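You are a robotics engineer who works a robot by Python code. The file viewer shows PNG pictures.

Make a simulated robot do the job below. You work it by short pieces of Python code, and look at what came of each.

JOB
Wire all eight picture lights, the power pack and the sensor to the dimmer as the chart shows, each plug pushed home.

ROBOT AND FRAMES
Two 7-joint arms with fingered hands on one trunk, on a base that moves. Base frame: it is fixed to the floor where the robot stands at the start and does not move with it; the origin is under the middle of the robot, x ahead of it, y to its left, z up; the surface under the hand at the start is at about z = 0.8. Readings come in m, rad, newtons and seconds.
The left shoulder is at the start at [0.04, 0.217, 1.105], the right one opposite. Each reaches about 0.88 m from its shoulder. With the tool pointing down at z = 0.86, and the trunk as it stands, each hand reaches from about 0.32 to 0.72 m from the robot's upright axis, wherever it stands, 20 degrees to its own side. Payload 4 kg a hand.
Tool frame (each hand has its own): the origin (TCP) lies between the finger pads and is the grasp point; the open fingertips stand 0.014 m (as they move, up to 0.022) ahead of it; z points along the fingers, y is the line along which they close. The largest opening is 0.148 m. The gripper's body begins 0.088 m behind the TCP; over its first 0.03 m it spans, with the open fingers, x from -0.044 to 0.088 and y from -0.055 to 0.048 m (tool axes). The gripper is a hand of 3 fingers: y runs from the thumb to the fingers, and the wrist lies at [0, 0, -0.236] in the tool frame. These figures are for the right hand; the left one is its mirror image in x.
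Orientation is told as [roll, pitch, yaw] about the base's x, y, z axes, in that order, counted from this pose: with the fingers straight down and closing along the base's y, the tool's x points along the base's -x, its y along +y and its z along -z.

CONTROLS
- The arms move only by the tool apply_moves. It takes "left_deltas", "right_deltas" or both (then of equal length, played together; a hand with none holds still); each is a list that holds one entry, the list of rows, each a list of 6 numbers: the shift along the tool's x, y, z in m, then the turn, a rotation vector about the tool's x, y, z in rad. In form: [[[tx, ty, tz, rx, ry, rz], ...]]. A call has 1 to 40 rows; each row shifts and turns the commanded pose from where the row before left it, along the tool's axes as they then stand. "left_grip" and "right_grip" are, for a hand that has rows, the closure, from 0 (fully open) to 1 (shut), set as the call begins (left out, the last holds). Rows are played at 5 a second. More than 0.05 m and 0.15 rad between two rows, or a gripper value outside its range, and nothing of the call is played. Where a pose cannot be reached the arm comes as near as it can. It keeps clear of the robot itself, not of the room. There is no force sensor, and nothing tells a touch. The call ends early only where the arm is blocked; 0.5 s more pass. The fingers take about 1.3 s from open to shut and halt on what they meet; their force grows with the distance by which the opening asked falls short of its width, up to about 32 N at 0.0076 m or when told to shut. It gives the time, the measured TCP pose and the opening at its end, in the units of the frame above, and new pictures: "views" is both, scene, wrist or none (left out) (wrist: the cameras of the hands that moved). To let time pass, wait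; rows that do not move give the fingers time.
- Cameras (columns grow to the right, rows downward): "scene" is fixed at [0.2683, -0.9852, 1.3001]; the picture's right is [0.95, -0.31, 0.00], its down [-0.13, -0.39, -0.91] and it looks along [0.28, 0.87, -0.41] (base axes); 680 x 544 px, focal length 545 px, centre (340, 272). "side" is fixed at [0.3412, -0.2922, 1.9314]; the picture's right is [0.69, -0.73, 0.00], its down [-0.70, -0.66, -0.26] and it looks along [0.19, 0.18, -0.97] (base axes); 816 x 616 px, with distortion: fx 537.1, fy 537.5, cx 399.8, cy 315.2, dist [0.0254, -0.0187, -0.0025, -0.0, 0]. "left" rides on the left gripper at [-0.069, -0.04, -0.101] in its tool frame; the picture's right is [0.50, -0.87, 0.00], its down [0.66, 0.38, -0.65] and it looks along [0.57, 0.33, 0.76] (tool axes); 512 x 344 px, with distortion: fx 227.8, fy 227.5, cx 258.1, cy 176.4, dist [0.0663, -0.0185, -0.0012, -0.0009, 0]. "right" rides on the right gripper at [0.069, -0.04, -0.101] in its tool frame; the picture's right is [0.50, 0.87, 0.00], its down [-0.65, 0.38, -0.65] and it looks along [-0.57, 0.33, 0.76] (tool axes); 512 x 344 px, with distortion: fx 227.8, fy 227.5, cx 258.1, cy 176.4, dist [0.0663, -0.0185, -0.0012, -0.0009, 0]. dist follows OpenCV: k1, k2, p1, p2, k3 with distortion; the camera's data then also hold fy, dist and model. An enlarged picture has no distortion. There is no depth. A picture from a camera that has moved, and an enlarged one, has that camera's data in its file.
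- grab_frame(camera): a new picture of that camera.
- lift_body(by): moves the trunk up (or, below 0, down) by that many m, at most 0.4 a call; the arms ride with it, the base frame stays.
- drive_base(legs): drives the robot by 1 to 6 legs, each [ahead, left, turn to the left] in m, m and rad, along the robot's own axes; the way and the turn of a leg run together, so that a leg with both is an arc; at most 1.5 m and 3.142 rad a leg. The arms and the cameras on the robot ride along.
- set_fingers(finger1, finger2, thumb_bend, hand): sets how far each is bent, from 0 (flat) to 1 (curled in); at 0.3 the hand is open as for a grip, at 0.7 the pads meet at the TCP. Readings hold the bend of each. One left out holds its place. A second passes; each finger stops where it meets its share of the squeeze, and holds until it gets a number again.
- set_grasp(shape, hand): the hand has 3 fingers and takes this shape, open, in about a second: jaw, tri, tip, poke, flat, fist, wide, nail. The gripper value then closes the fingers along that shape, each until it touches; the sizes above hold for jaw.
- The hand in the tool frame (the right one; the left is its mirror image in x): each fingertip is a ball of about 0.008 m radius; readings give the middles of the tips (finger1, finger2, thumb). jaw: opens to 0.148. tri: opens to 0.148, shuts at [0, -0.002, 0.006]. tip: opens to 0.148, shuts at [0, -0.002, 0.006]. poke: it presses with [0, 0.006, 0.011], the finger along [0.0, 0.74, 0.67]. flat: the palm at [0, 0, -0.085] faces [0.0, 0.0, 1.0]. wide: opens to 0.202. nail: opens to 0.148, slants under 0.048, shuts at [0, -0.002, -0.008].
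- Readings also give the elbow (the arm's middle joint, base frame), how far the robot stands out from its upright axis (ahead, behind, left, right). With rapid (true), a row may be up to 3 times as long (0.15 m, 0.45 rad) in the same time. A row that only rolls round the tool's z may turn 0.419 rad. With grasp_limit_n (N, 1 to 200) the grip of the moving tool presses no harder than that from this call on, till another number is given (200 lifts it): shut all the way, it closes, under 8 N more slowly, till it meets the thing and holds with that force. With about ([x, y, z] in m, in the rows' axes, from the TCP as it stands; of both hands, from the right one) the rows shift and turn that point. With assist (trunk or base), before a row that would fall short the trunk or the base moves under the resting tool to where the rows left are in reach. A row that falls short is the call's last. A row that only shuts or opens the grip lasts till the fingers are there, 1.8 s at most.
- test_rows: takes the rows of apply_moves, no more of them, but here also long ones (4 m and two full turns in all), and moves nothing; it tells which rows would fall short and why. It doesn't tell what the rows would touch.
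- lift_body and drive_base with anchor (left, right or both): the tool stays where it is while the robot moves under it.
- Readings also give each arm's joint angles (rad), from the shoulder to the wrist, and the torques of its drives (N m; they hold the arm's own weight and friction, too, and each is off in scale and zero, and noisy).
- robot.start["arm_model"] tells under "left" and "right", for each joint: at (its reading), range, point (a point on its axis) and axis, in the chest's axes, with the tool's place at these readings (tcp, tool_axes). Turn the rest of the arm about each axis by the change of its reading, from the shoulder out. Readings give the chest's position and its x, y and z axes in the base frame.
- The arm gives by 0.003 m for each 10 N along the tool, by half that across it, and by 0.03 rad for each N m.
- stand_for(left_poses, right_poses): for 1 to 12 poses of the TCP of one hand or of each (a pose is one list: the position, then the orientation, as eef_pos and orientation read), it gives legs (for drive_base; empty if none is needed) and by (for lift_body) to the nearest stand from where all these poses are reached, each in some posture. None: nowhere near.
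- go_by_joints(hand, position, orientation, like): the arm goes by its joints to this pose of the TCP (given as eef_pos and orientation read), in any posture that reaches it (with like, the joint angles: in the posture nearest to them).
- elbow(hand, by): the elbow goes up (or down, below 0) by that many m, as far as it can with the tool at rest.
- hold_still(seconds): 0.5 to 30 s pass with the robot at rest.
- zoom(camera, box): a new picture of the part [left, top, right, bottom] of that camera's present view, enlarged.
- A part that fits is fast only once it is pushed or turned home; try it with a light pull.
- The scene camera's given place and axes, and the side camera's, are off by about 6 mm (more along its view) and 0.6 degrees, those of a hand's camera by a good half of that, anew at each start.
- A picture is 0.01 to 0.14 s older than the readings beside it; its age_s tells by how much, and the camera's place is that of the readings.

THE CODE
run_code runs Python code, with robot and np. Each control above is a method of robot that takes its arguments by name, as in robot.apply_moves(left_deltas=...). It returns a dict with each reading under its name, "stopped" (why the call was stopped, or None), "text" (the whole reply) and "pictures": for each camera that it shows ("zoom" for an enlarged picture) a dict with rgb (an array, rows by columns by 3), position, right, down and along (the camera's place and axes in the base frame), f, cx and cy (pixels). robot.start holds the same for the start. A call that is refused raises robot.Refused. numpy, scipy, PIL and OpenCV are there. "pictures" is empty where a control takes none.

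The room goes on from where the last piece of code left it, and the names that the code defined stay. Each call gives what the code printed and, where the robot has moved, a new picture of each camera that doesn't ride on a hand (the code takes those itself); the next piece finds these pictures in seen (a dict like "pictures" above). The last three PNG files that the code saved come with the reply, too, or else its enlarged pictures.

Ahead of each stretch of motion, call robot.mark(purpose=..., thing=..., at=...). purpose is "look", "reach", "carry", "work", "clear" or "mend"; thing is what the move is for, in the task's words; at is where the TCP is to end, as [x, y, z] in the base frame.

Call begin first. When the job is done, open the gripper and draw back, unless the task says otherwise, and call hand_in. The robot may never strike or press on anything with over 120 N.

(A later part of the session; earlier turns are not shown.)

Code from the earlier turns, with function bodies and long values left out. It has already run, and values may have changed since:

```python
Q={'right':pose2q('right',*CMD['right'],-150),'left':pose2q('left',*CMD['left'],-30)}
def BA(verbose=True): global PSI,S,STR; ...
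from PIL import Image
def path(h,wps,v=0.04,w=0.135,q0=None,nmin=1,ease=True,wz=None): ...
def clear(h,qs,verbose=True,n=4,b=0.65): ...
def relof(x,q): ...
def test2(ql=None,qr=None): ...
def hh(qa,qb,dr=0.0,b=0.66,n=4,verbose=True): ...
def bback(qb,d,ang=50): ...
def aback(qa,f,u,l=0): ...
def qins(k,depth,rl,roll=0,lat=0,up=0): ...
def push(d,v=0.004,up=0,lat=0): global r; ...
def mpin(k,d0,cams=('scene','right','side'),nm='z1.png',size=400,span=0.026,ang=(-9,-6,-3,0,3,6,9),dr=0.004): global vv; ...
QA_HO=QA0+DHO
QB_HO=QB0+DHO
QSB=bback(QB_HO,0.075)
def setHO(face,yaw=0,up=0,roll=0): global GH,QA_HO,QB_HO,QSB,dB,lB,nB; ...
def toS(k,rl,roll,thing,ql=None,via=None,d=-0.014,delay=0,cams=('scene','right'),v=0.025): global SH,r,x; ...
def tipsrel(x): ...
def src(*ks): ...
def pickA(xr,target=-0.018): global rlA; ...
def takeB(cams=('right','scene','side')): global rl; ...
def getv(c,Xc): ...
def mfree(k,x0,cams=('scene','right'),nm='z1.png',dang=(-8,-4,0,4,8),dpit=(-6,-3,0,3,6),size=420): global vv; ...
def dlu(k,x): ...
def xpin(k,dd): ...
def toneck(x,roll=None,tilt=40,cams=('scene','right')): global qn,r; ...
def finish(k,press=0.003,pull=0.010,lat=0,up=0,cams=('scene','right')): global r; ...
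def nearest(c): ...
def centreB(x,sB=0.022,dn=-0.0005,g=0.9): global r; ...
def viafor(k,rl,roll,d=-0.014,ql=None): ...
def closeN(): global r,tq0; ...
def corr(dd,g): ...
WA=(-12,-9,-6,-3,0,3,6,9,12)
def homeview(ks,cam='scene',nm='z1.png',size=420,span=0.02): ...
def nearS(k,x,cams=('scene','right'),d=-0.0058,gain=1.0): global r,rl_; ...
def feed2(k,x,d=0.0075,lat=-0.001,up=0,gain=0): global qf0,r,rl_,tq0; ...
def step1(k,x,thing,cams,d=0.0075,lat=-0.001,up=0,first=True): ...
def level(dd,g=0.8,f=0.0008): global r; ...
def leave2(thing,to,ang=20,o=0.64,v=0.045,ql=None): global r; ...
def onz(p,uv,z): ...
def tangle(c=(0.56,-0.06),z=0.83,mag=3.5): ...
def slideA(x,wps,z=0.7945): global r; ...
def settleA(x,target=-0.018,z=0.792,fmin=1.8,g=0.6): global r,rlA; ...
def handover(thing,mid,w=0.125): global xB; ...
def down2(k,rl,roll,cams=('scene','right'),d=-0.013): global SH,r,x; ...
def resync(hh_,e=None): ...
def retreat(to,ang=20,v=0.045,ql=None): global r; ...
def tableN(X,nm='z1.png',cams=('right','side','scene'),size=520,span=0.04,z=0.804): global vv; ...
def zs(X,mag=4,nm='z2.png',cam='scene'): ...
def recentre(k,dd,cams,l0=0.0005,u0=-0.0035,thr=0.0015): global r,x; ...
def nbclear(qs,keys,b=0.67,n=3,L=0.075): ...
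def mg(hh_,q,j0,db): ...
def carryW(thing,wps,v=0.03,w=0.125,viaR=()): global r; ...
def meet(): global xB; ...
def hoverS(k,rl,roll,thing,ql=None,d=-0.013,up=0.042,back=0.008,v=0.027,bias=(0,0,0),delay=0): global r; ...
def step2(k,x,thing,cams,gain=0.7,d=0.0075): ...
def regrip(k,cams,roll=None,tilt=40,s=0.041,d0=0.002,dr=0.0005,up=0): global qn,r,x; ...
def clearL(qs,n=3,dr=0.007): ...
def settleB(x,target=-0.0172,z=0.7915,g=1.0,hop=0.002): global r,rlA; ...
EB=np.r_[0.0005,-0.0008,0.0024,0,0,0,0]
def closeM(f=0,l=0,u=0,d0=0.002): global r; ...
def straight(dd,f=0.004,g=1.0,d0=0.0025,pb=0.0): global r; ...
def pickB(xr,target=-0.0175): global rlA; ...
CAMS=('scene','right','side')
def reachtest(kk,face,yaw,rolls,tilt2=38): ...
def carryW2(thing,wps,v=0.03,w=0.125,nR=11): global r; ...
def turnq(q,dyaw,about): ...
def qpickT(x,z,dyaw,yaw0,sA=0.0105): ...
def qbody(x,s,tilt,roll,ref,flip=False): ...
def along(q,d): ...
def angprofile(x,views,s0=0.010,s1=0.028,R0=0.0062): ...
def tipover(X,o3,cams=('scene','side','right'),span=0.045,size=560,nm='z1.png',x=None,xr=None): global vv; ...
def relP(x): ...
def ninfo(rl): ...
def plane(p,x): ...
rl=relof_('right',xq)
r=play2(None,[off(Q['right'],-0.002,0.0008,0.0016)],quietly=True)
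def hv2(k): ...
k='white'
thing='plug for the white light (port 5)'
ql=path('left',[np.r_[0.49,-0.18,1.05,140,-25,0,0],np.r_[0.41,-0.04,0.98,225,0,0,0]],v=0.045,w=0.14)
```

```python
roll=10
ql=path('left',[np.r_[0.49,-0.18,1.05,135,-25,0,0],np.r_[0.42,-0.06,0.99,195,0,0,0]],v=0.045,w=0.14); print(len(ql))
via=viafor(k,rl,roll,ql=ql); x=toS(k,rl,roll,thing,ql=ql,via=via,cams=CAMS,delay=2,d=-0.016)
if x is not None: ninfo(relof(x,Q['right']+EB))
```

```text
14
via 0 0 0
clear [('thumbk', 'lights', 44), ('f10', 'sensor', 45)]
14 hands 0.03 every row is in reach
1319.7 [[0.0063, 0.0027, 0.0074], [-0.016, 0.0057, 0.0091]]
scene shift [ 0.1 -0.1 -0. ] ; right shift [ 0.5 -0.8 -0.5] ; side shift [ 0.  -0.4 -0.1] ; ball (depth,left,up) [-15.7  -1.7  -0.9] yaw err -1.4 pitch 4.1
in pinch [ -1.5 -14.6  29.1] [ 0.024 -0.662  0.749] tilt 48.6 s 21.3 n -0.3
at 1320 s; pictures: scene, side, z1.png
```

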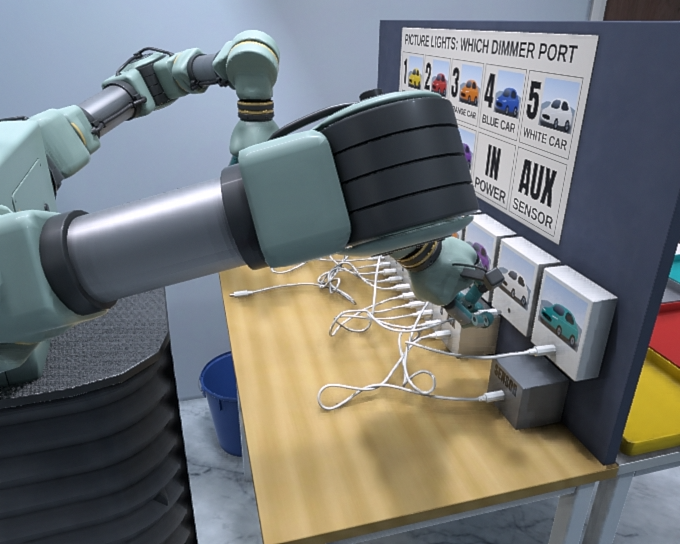

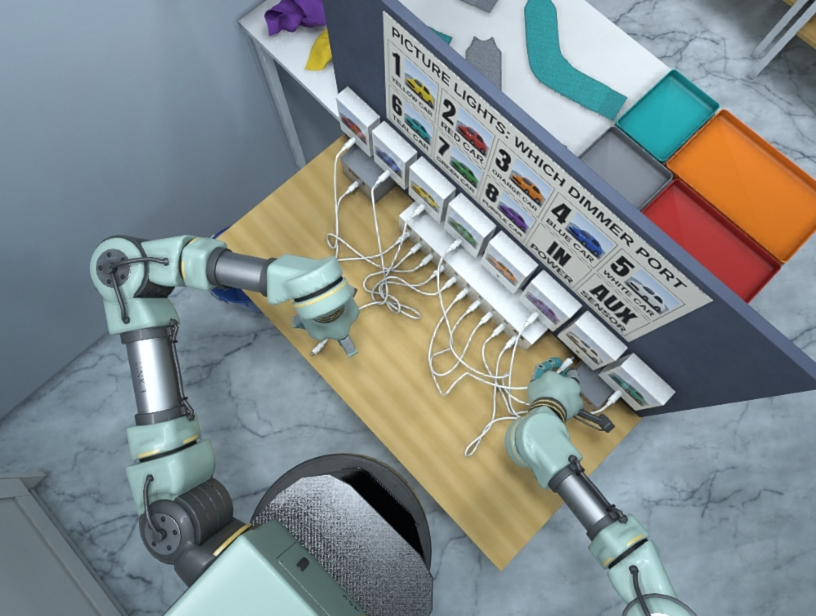

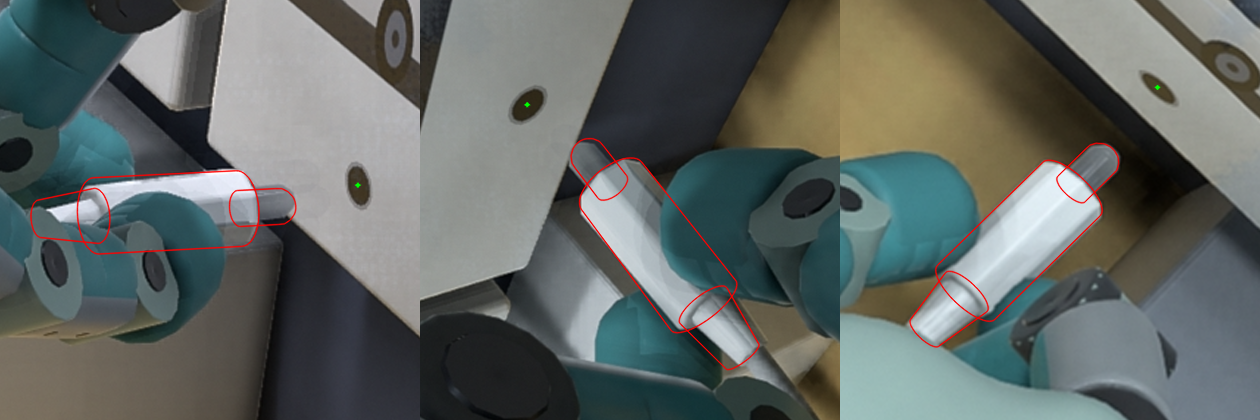

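```python
x,dd=step2(k,x,thing,CAMS,gain=0.5,d=0.007); print(r['right_fingertips'],r['right_bend'])
```

```text
scene shift [ 0.1 -0.1 -0.1] ; right shift [ 0.6 -0.2  0.2] ; side shift [ 0.1 -0.2 -0. ] ; ball (depth,left,up) [-6.3  0.5  1.6] yaw err -0.0 pitch -1.3
[1.902, 0.368, -2.079, 1.794, -2.599, 1.187, 1.571]
scene shift [ 0.1 -0.1 -0.1] ; right shift [ 0.9 -0.4  0.1] ; side shift [ 0.1 -0.3 -0. ] ; ball (depth,left,up) [-4.7 -0.4  0.4] yaw err -0.3 pitch -2.1
[[0.0067, 0.0044, 0.0064], [-0.0165, 0.0097, 0.0114]] F [ 6.6 -0.9  0.3]
depth 1.7 mm (home 6.8) yaw err -3.6 pitch -7.4
[[0.0067, 0.0044, 0.0064], [-0.0165, 0.0097, 0.0114], [0.0001, 0.028, -0.0377]] [0.7, 0.62, 1.0]
at 1323 s; pictures: scene, side, z2.png, z1.png
```

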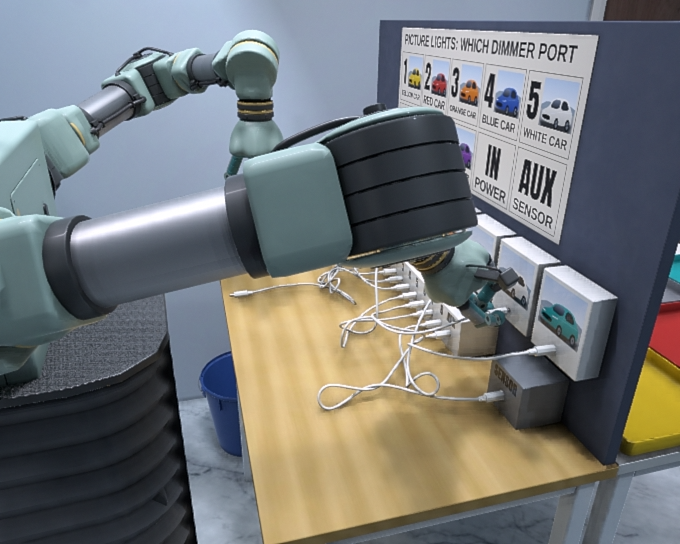

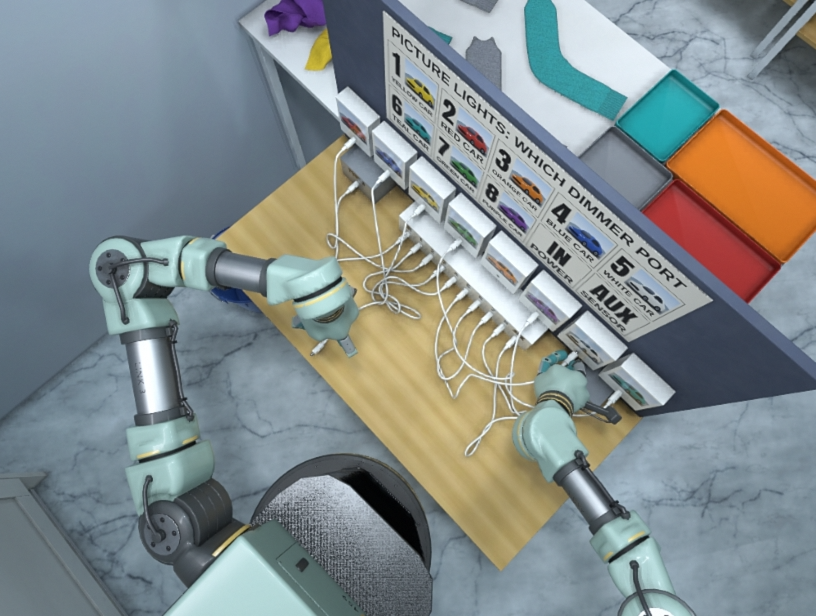

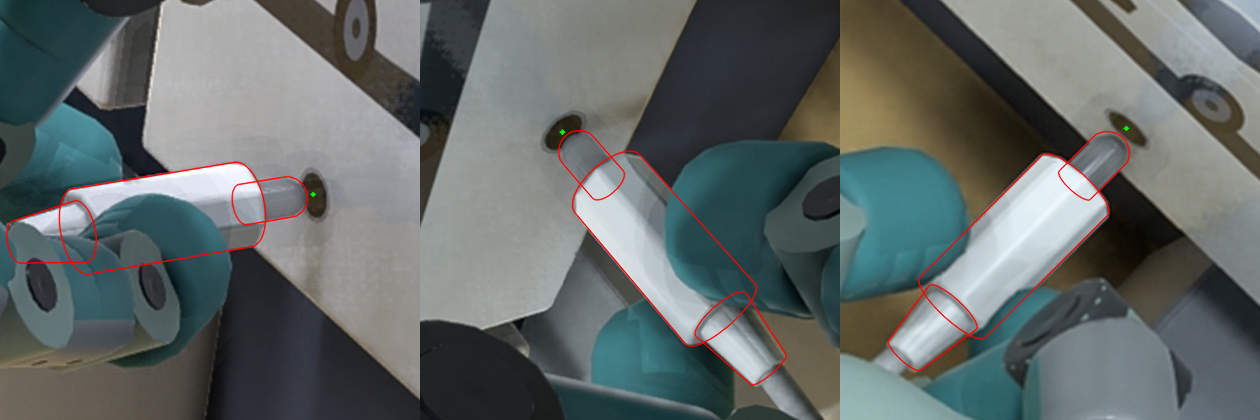

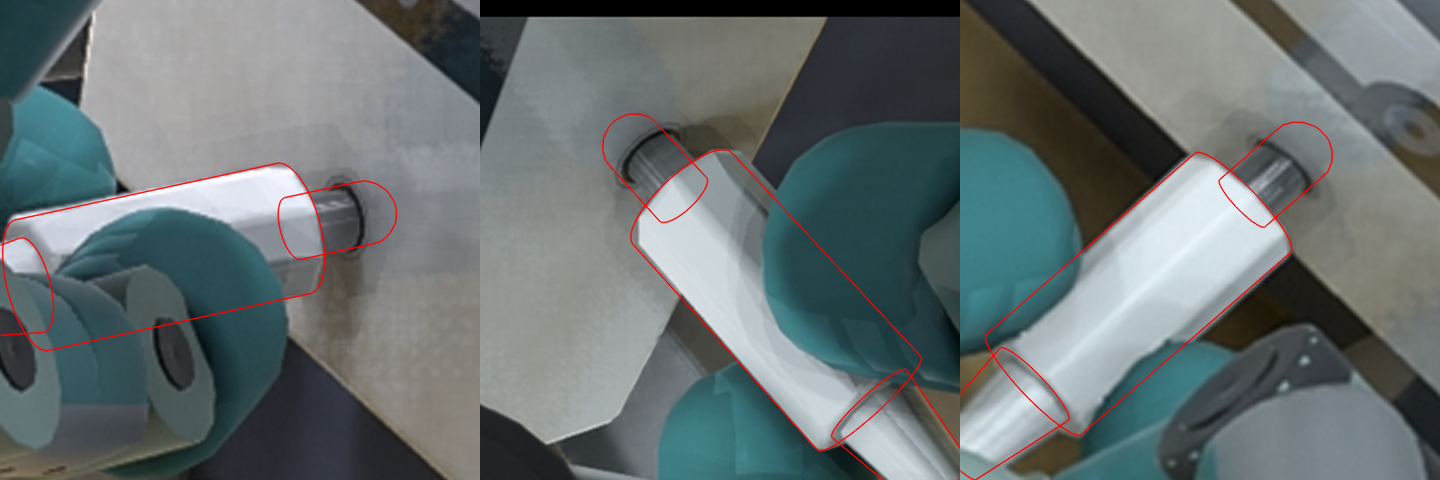

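```python
push(0.0012,v=0.003,up=0.0022,lat=-0.0012); dd=mpin(k,0.002,cams=CAMS,dr=0.002,ang=(-9,-6,-3,0,3,6),size=480,span=0.03); tipsrel(xpin(k,dd))
```

```text
right t 1323.6 rows 2 err [-0.5 -3.4  3.2] [-4.  8. -0.] q [ 1.89  0.37 -2.07  1.74 -2.57  1.15  1.53] [0.7, 0.62, 1.0]
[[0.0067, 0.0044, 0.0064], [-0.0165, 0.0097, 0.0114]] F [ 3.3 -2.1  2.6]
depth 1.7 mm (home 6.8) yaw err 0.2 pitch -6.4
tips in plug frame (s from face, left, up) [[17.4, -12.0, 3.5], [17.8, 12.1, 0.4], [64.4, -7.6, 21.7]]
at 1324 s; pictures: scene, side, z1.png
```

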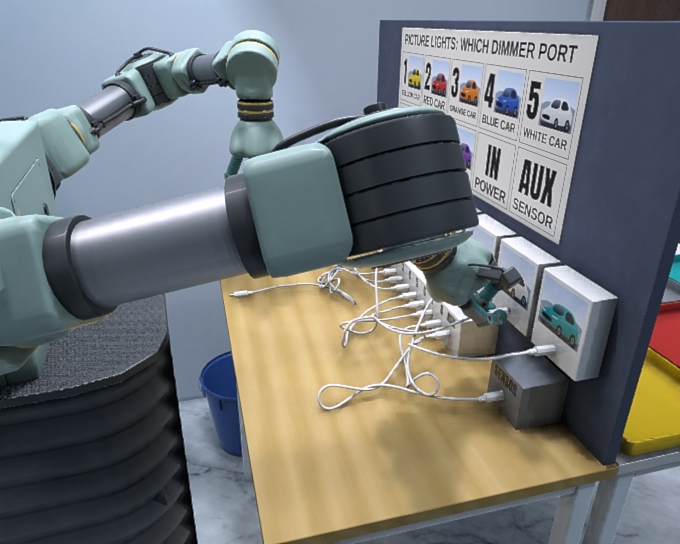

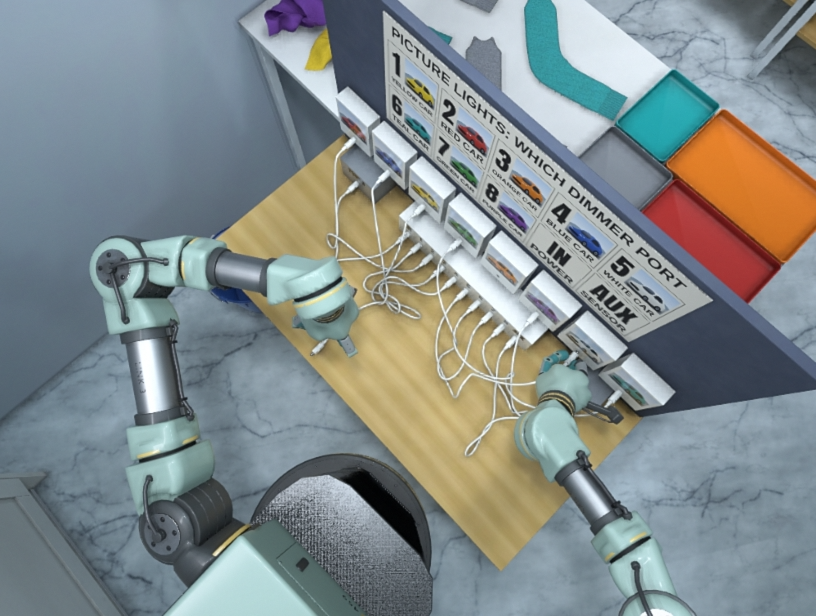

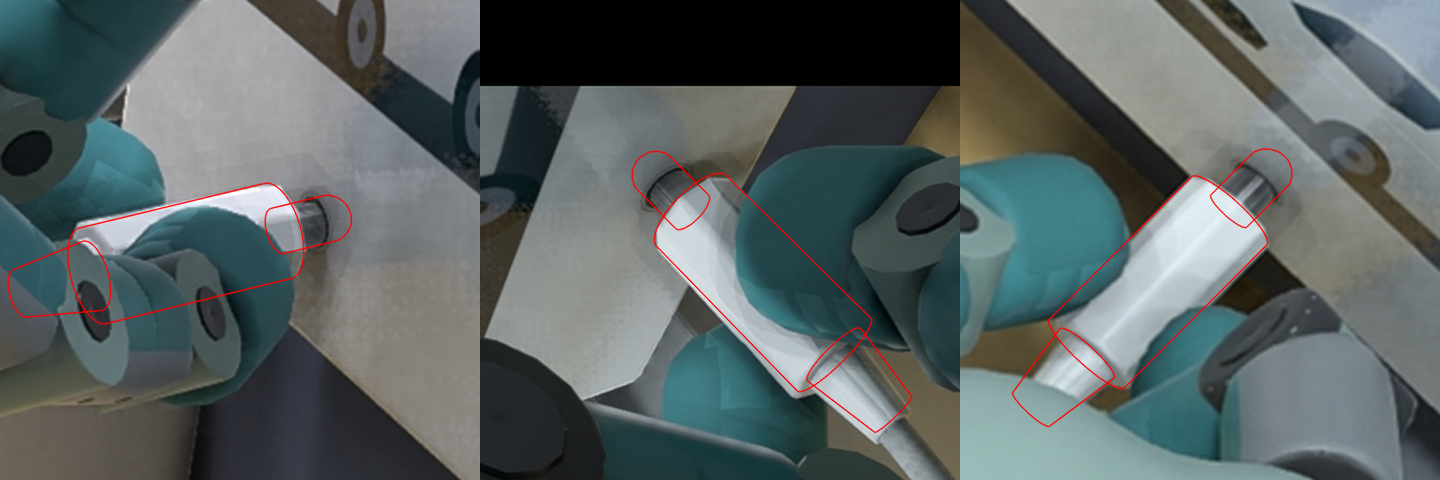

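```python
dd=regrip(k,CAMS,roll=roll,tilt=38,s=0.040,up=0.0006,d0=0.002)
```

```text
depth 1.6 mm (home 6.8) yaw err 0.2 pitch -5.6
clear [('thumbk', 'lights', 14), ('f10', 'lights', 23)]
depth 1.9 mm (home 6.8) yaw err 0.6 pitch -4.8
tips in plug frame (s from face, left, up) [[39.5, -18.0, -7.4], [38.9, 18.0, -0.9], [78.0, -4.4, 23.2]]
err [ 1.7 -5.   4.5]
at 1327 s; pictures: scene, side, z2.png, z1.png
```

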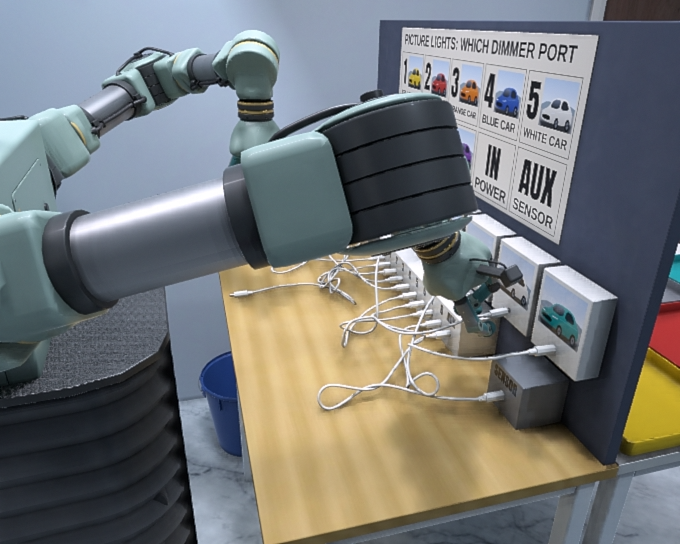

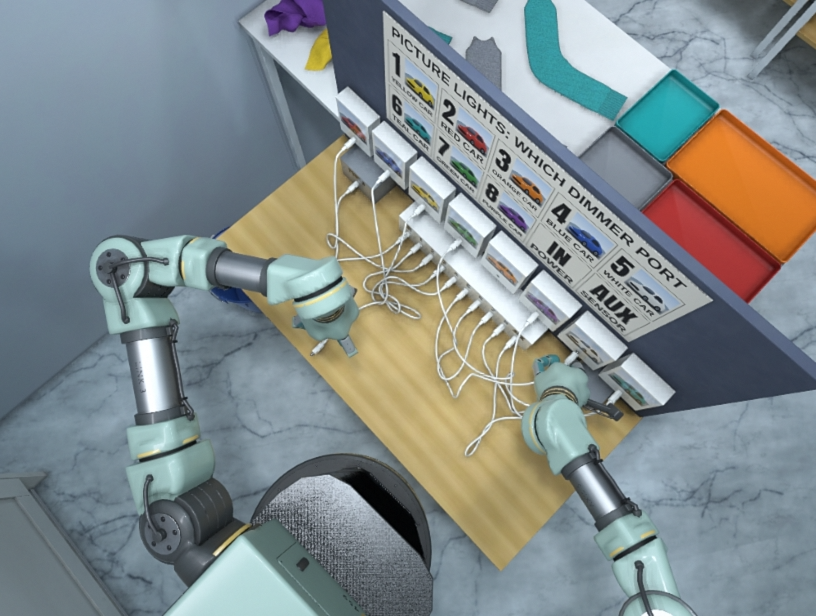

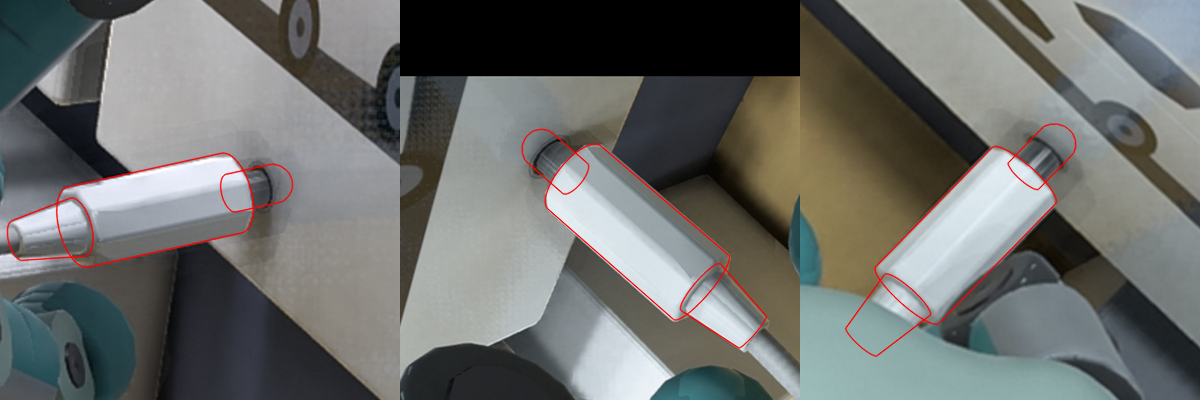

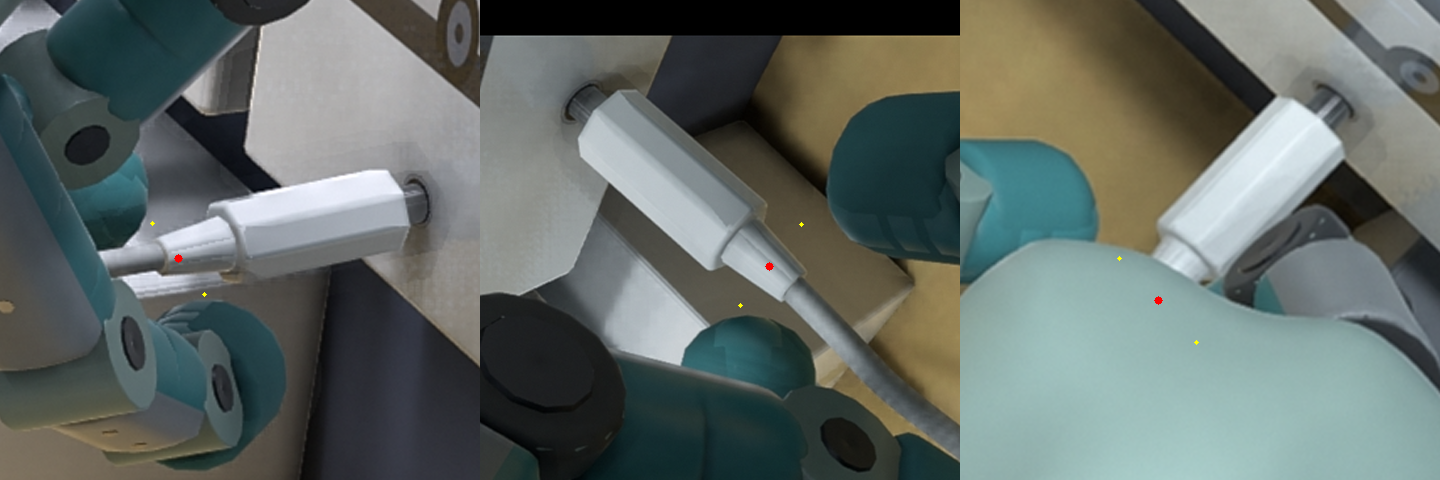

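```python
dd=closeM(-0.0007,0.0003,0.0012); x=xpin(k,dd); tipsrel(x)
```

```text
[[0.0095, 0.0022, 0.0064], [-0.0094, 0.0033, 0.0063]] [ 2.9 -1.   0.4]
sep 0.0189
depth 1.7 mm (home 6.8) yaw err 2.2 pitch -0.9
tips in plug frame (s from face, left, up) [[33.1, -8.0, -2.9], [33.3, 10.7, -0.2], [80.8, -0.2, 19.5]]
at 1329 s; pictures: scene, side, z1.png
```

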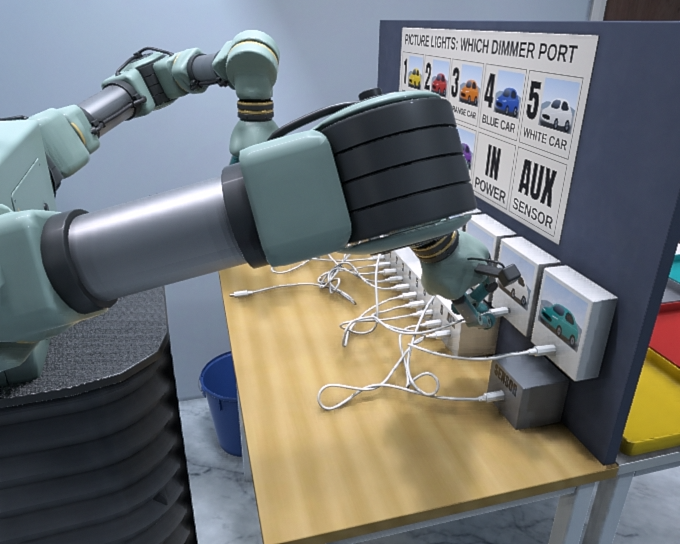

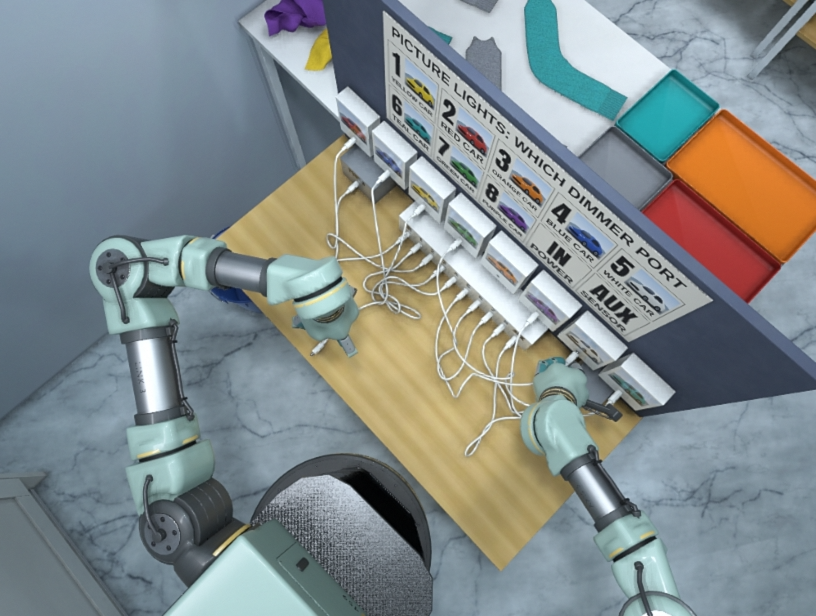

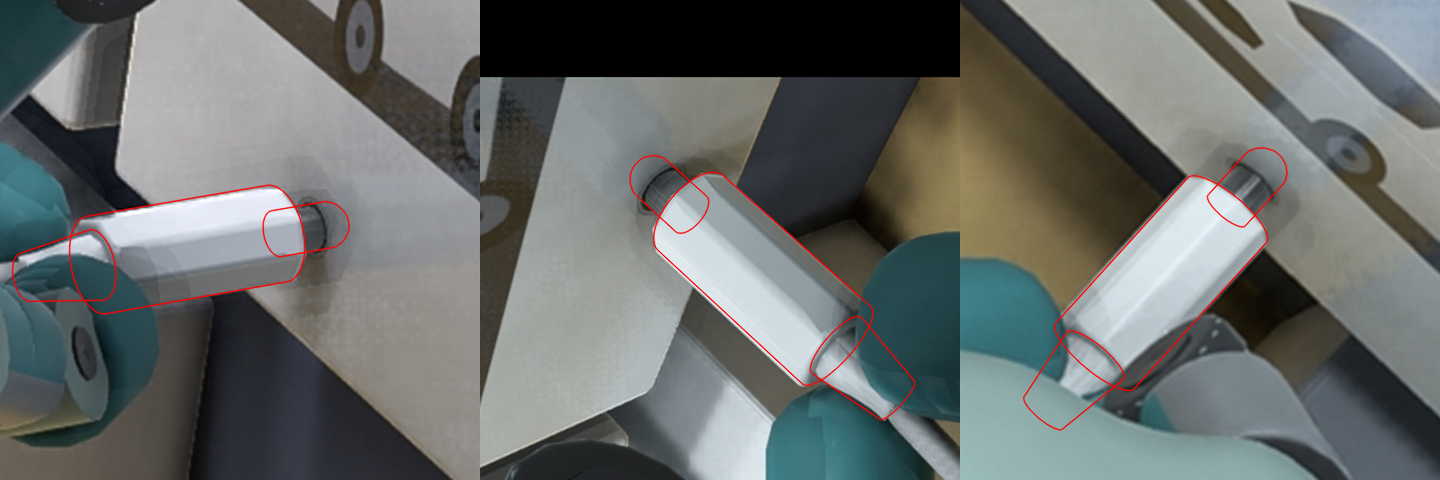

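```python
push(0.0075,v=0.003,up=0.0002,lat=0.0008); dd=mpin(k,0.004,cams=CAMS,dr=0.002,ang=WA,size=480,span=0.03); tipsrel(xpin(k,dd))
```

```text
right t 1330.5 rows 5 err [-3.4 -4.1  3.9] [-5.  9.  4.] q [ 1.9   0.35 -2.05  1.66 -2.29  1.1   1.36] [0.69, 0.68, 1.0]
[[0.007, 0.0035, 0.0071], [-0.0096, 0.0038, 0.0067]] F [10.   0.1 -1.2]
depth 2.8 mm (home 6.8) yaw err -2.4 pitch -2.5
tips in plug frame (s from face, left, up) [[28.8, -8.0, -2.7], [29.9, 8.3, 0.4], [75.4, -6.7, 20.0]]
at 1330 s; pictures: scene, side, z1.png
```

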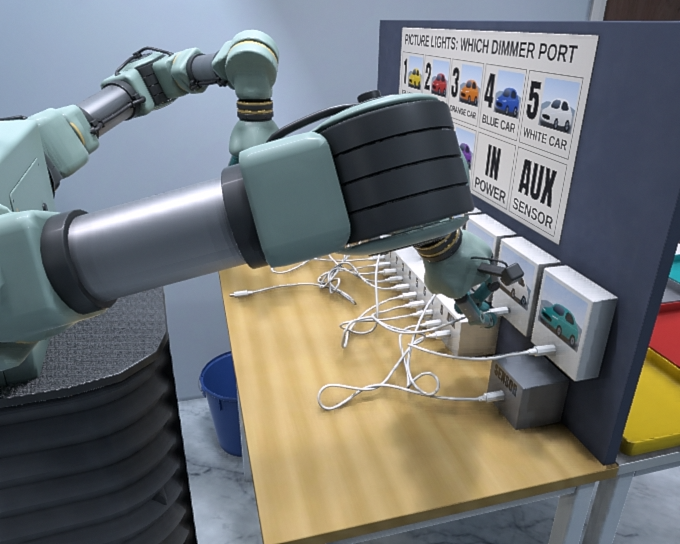

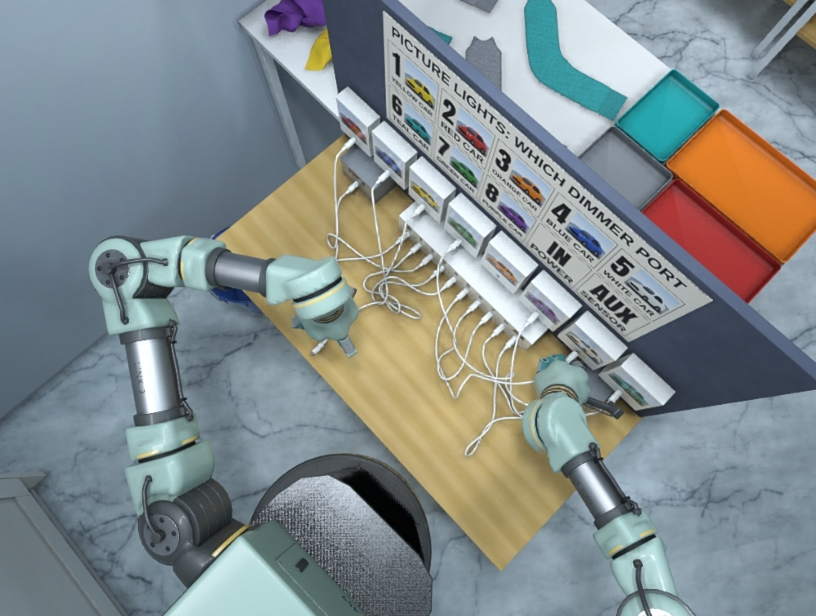

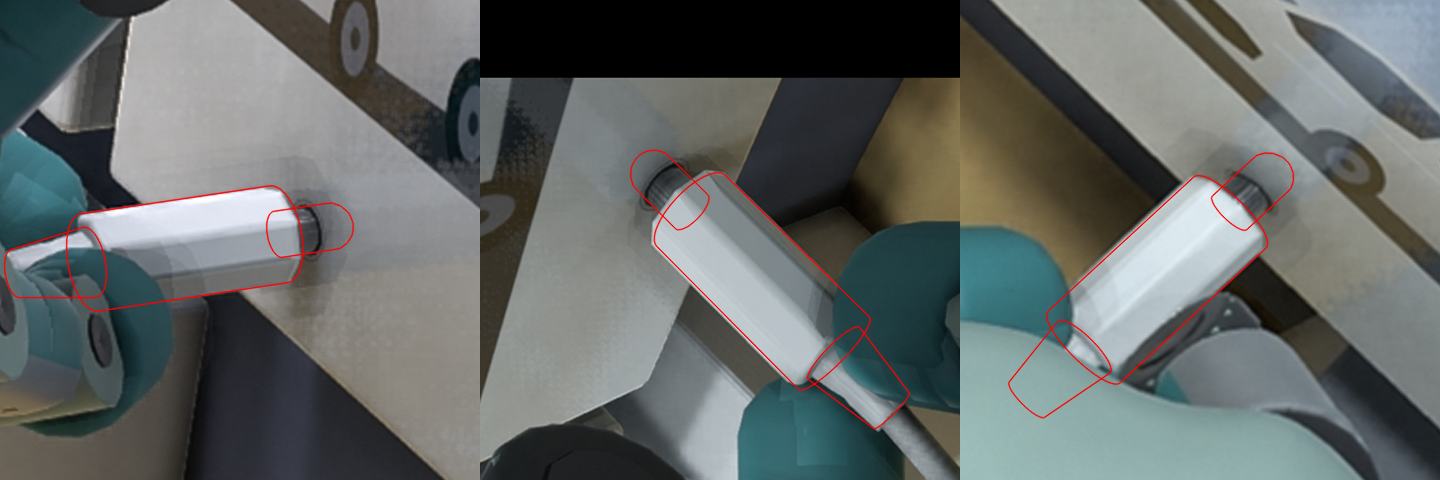

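```python
push(0.0045,v=0.002,up=0.0013,lat=-0.001); dd=mpin(k,0.005,cams=CAMS,dr=0.002,ang=(-6,-3,0,3,6),size=480,span=0.03); tipsrel(xpin(k,dd))
```

```text
right t 1331.9 rows 4 err [-1.6 -3.9  4.6] [-8.  6.  7.] q [ 1.9   0.35 -2.04  1.64 -2.28  1.1   1.34] [0.7, 0.68, 1.0]
[[0.0067, 0.0045, 0.0058], [-0.0112, 0.0043, 0.0071]] F [ 9.6 -1.3  1.1]
depth 6.7 mm (home 6.8) yaw err -1.0 pitch 0.6
tips in plug frame (s from face, left, up) [[28.9, -7.7, -2.3], [28.2, 10.1, -0.1], [76.4, -5.1, 19.4]]
at 1332 s; pictures: scene, side, z1.png
```

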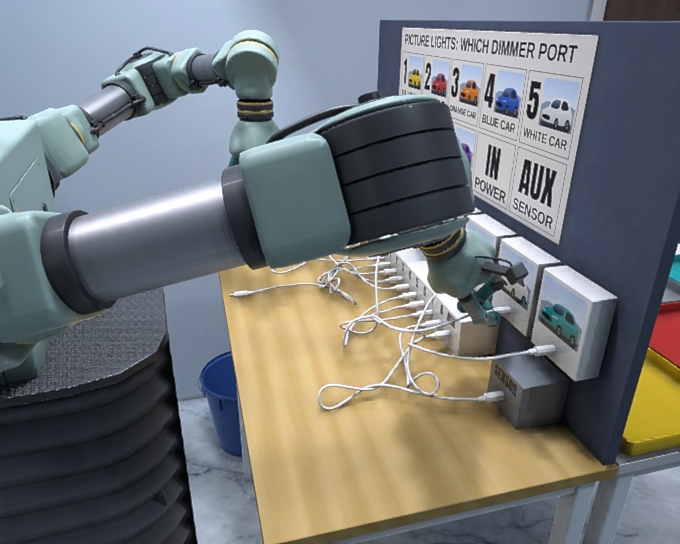

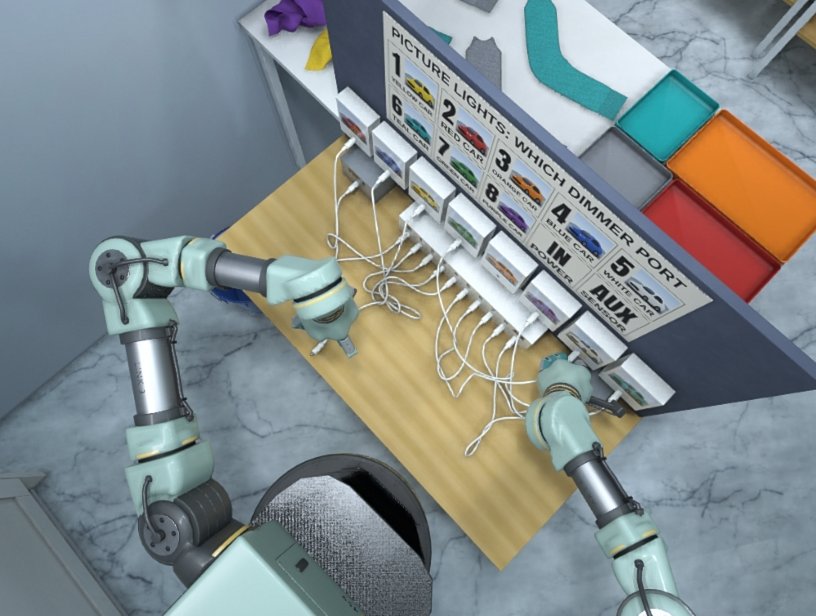

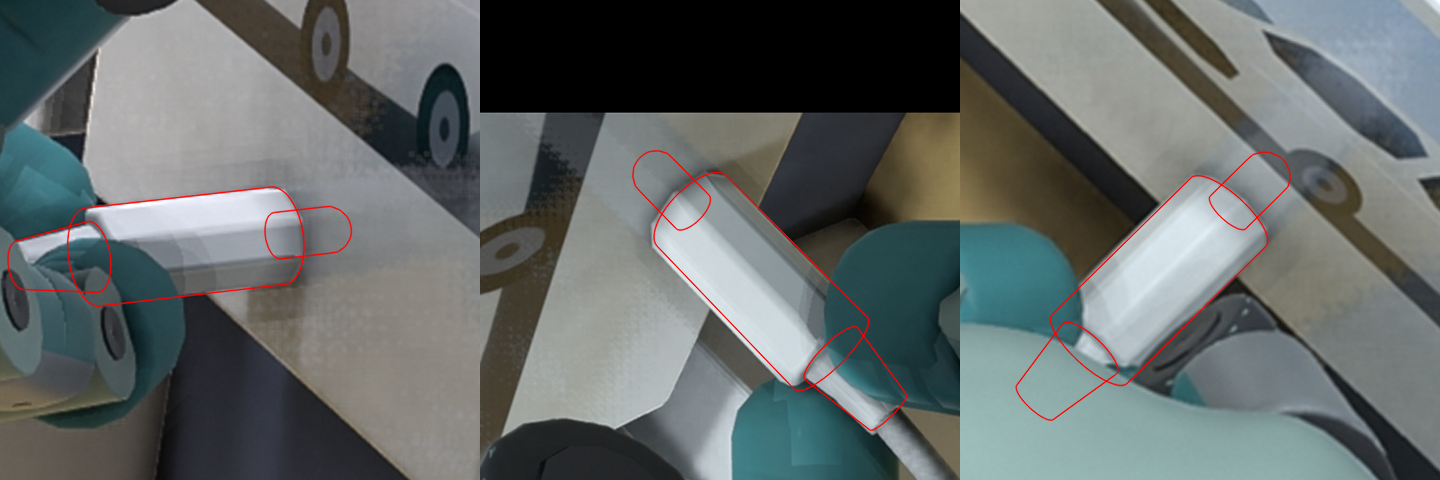

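```python
hv2('white'); Image.open('z1.png').copy().save('z2.png')
g=robot.zoom(camera='side',box=[345,235,455,335]); im=Image.fromarray(g['pictures']['zoom']['rgb']); print(im.size); im.resize((1320,1200),Image.BICUBIC).save('z1.png')
g=robot.zoom(camera='scene',box=[290,235,420,325]); im=Image.fromarray(g['pictures']['zoom']['rgb']); print(im.size); im.resize((1300,900),Image.BICUBIC).save('z3.png')
```

```text
(816, 612)
(680, 544)
at 1332 s; pictures: z2.png, z1.png, z3.png
```

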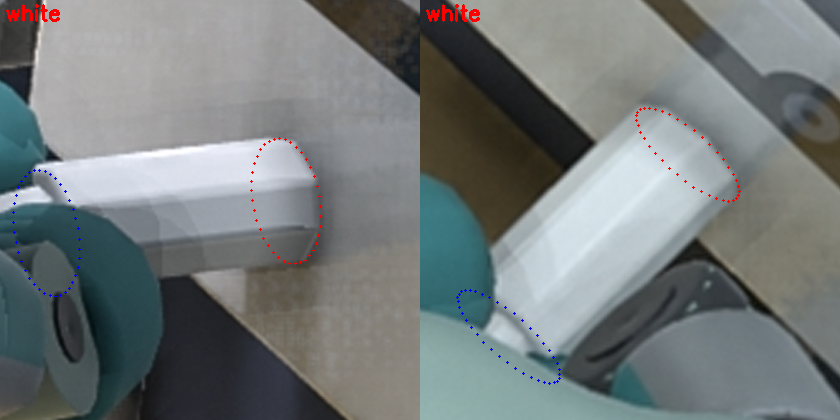

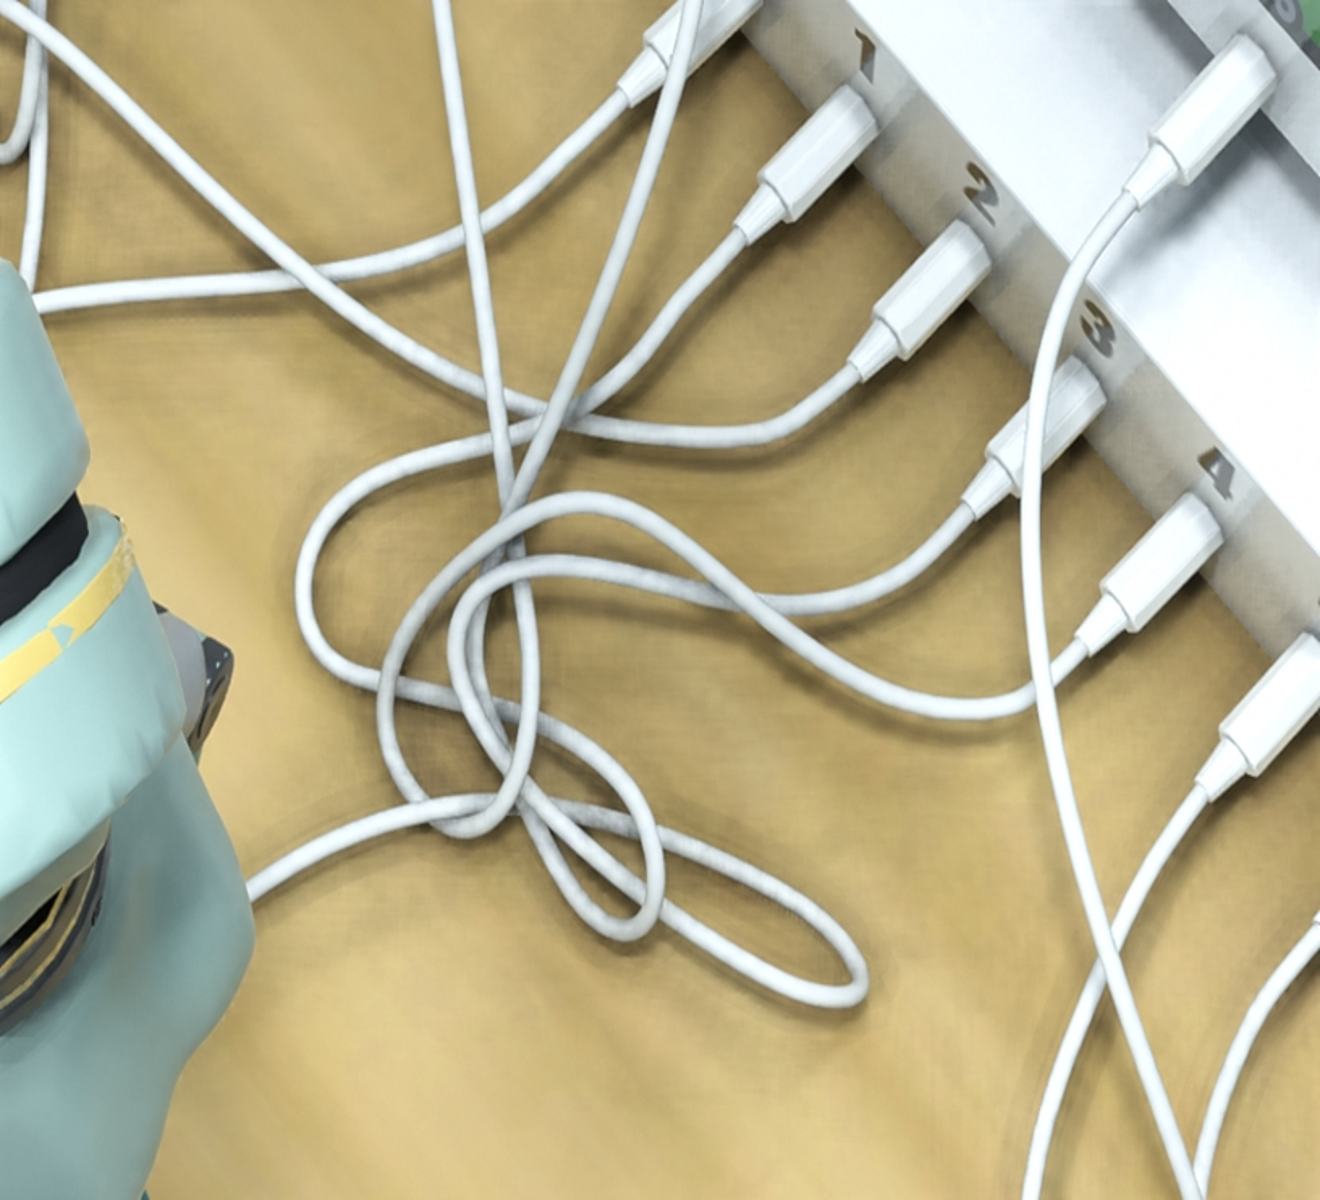

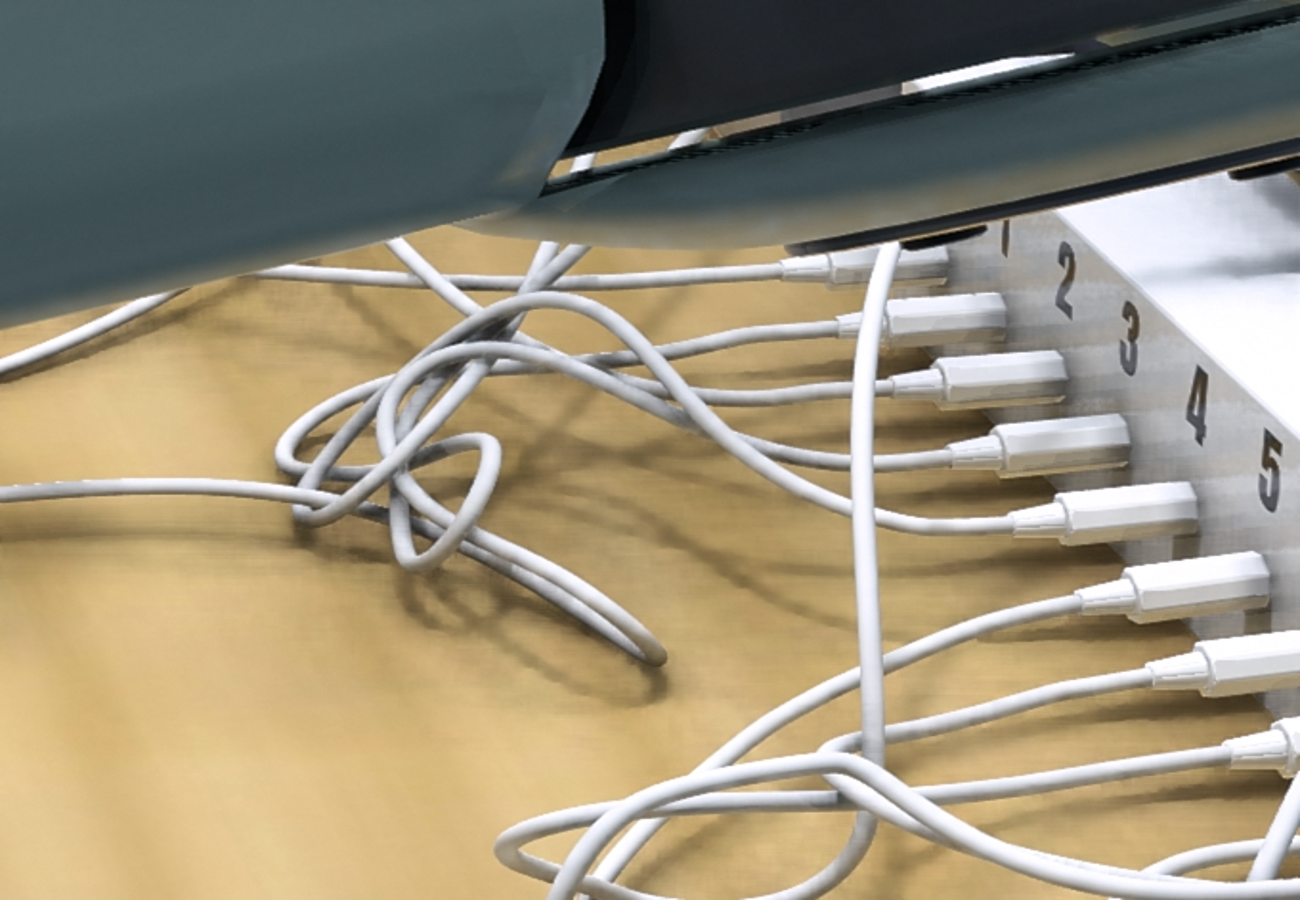

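```python
rlW=rl
for face,yw in (((0.575,-0.16,0.97),8),((0.575,-0.16,0.97),14),((0.575,-0.16,0.97),20),((0.585,-0.14,0.97),10),((0.585,-0.18,0.96),12)):
    setHO(face,yw)
    wps=[np.r_[0.385,-0.02,0.83,268,0,0,0],np.r_[0.44,-0.02,0.90,230,0,0,0],np.r_[0.51,-0.06,0.96,170,-15,0,0],QA_HO]
    ql=path('left',wps,v=0.045,w=0.14); tl=test2(np.vstack([ql,[aback(QA_HO,0.035,0.05,0)]]),None)
    b=bback(Q['right'],0.035,ang=25); m=np.r_[0.4*b[:2]+0.6*QSB[:2],0.4*b[2]+0.6*QSB[2],0.5*(b[3:]+QSB[3:])]
    print(face,yw,'L',tl[:130]); clearL([QA_HO])
    for ro in (10,16,22):
        pre=qins('orange',-0.016,rlW,ro); nk=qins('orange',0.003,rlW,ro); nk[4]=38
        qr=path('right',[b,m,QSB,QB_HO+np.r_[0,0,0,6,5,0,0],qins('orange',-0.034,rlW,ro,up=0.012),pre,nk],v=0.045,w=0.13); print('  R',ro,test2(None,qr)[:130])
```

```text
(0.575, -0.16, 0.97) 8 L every row is in reach
clearL [('cam', 'lights', 85), ('cam', 'wall', 100), ('nr1', 'lights', 104)]
  R 10 right hand would fall short: row 9 (row 9: joint 5 at its end (1 is at the shoulder); short by 0.017 m and 0.017 rad; another post
  R 16 right hand would fall short: row 9 (row 9: joint 5 at its end (1 is at the shoulder); short by 0.027 m and 0.035 rad; another post
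  R 22 right hand would fall short: row 9 (row 9: joint 5 at its end (1 is at the shoulder); short by 0.032 m and 0.035 rad; another post
(0.575, -0.16, 0.97) 14 L every row is in reach
clearL [('cam', 'lights', 91), ('cam', 'wall', 106), ('nr1', 'lights', 110)]
  R 10 every row is in reach
  R 16 every row is in reach
  R 22 every row is in reach
(0.575, -0.16, 0.97) 20 L every row is in reach
clearL [('cam', 'lights', 97), ('cam', 'wall', 113), ('nr1', 'lights', 116)]
  R 10 every row is in reach
  R 16 every row is in reach
  R 22 every row is in reach
(0.585, -0.14, 0.97) 10 L every row is in reach
clearL [('cam', 'lights', 79), ('cam', 'wall', 93), ('nr1', 'lights', 97)]
  R 10 every row is in reach
  R 16 every row is in reach
  R 22 every row is in reach
(0.585, -0.18, 0.96) 12 L every row is in reach
clearL [('cam', 'lights', 74), ('cam', 'wall', 93), ('nr1', 'lights', 97)]
  R 10 every row is in reach
  R 16 every row is in reach
  R 22 every row is in reach
at 1332 s; pictures: scene, side
```

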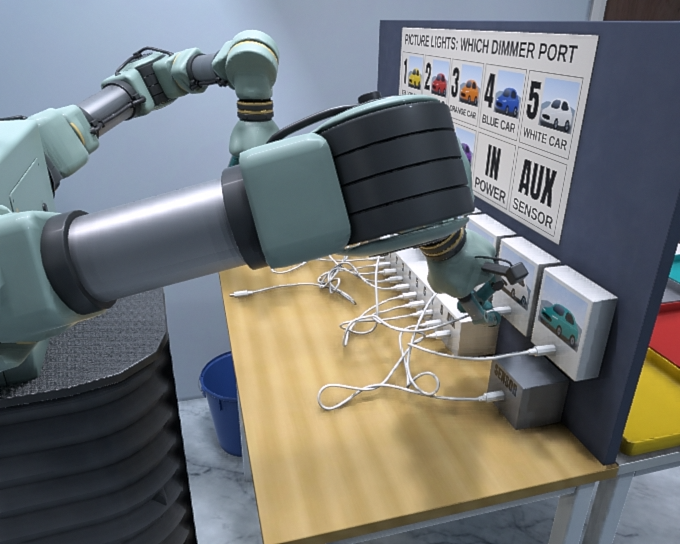

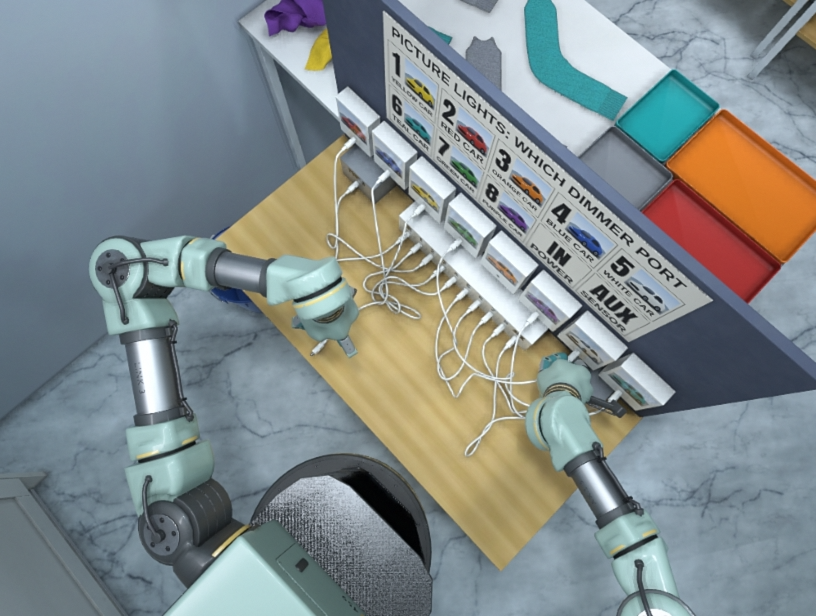

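```python
setHO((0.58,-0.16,0.965),14); print(QSB.round(3),QA_HO.round(3)); print(list(S))
def hvs(ks,nm,size=360,span=0.014):
    rows=[]
    for cam in ('scene','side'):
        homeview(ks,cam=cam,nm=nm,size=size,span=span); rows.append(np.array(Image.open(nm)))
    Image.fromarray(np.vstack(rows)).save(nm)
hvs(['sensor','teal','AUX','8'],'z1.png'); hvs(['7','6','5','4'],'z2.png')
wps=[np.r_[0.385,-0.02,0.83,268,0,0,0],np.r_[0.44,-0.02,0.90,230,0,0,0],np.r_[0.51,-0.06,0.96,170,-15,0,0],QA_HO]
ql=path('left',wps,v=0.045,w=0.14); print(hh(ql,[QSB]*len(ql),b=0.62))
```

```text
[  0.517  -0.218   0.99  374.     40.     54.    180.   ] [  0.572  -0.163   0.946 104.    -45.      0.      0.   ]
['IN', '1', '2', '3', '4', '5', '6', '7', '8', 'AUX', 'red', 'blue', 'yellow', 'green', 'orange', 'purple', 'white', 'teal', 'power', 'sensor']
[]
0.03
at 1332 s; pictures: z1.png, z2.png
```

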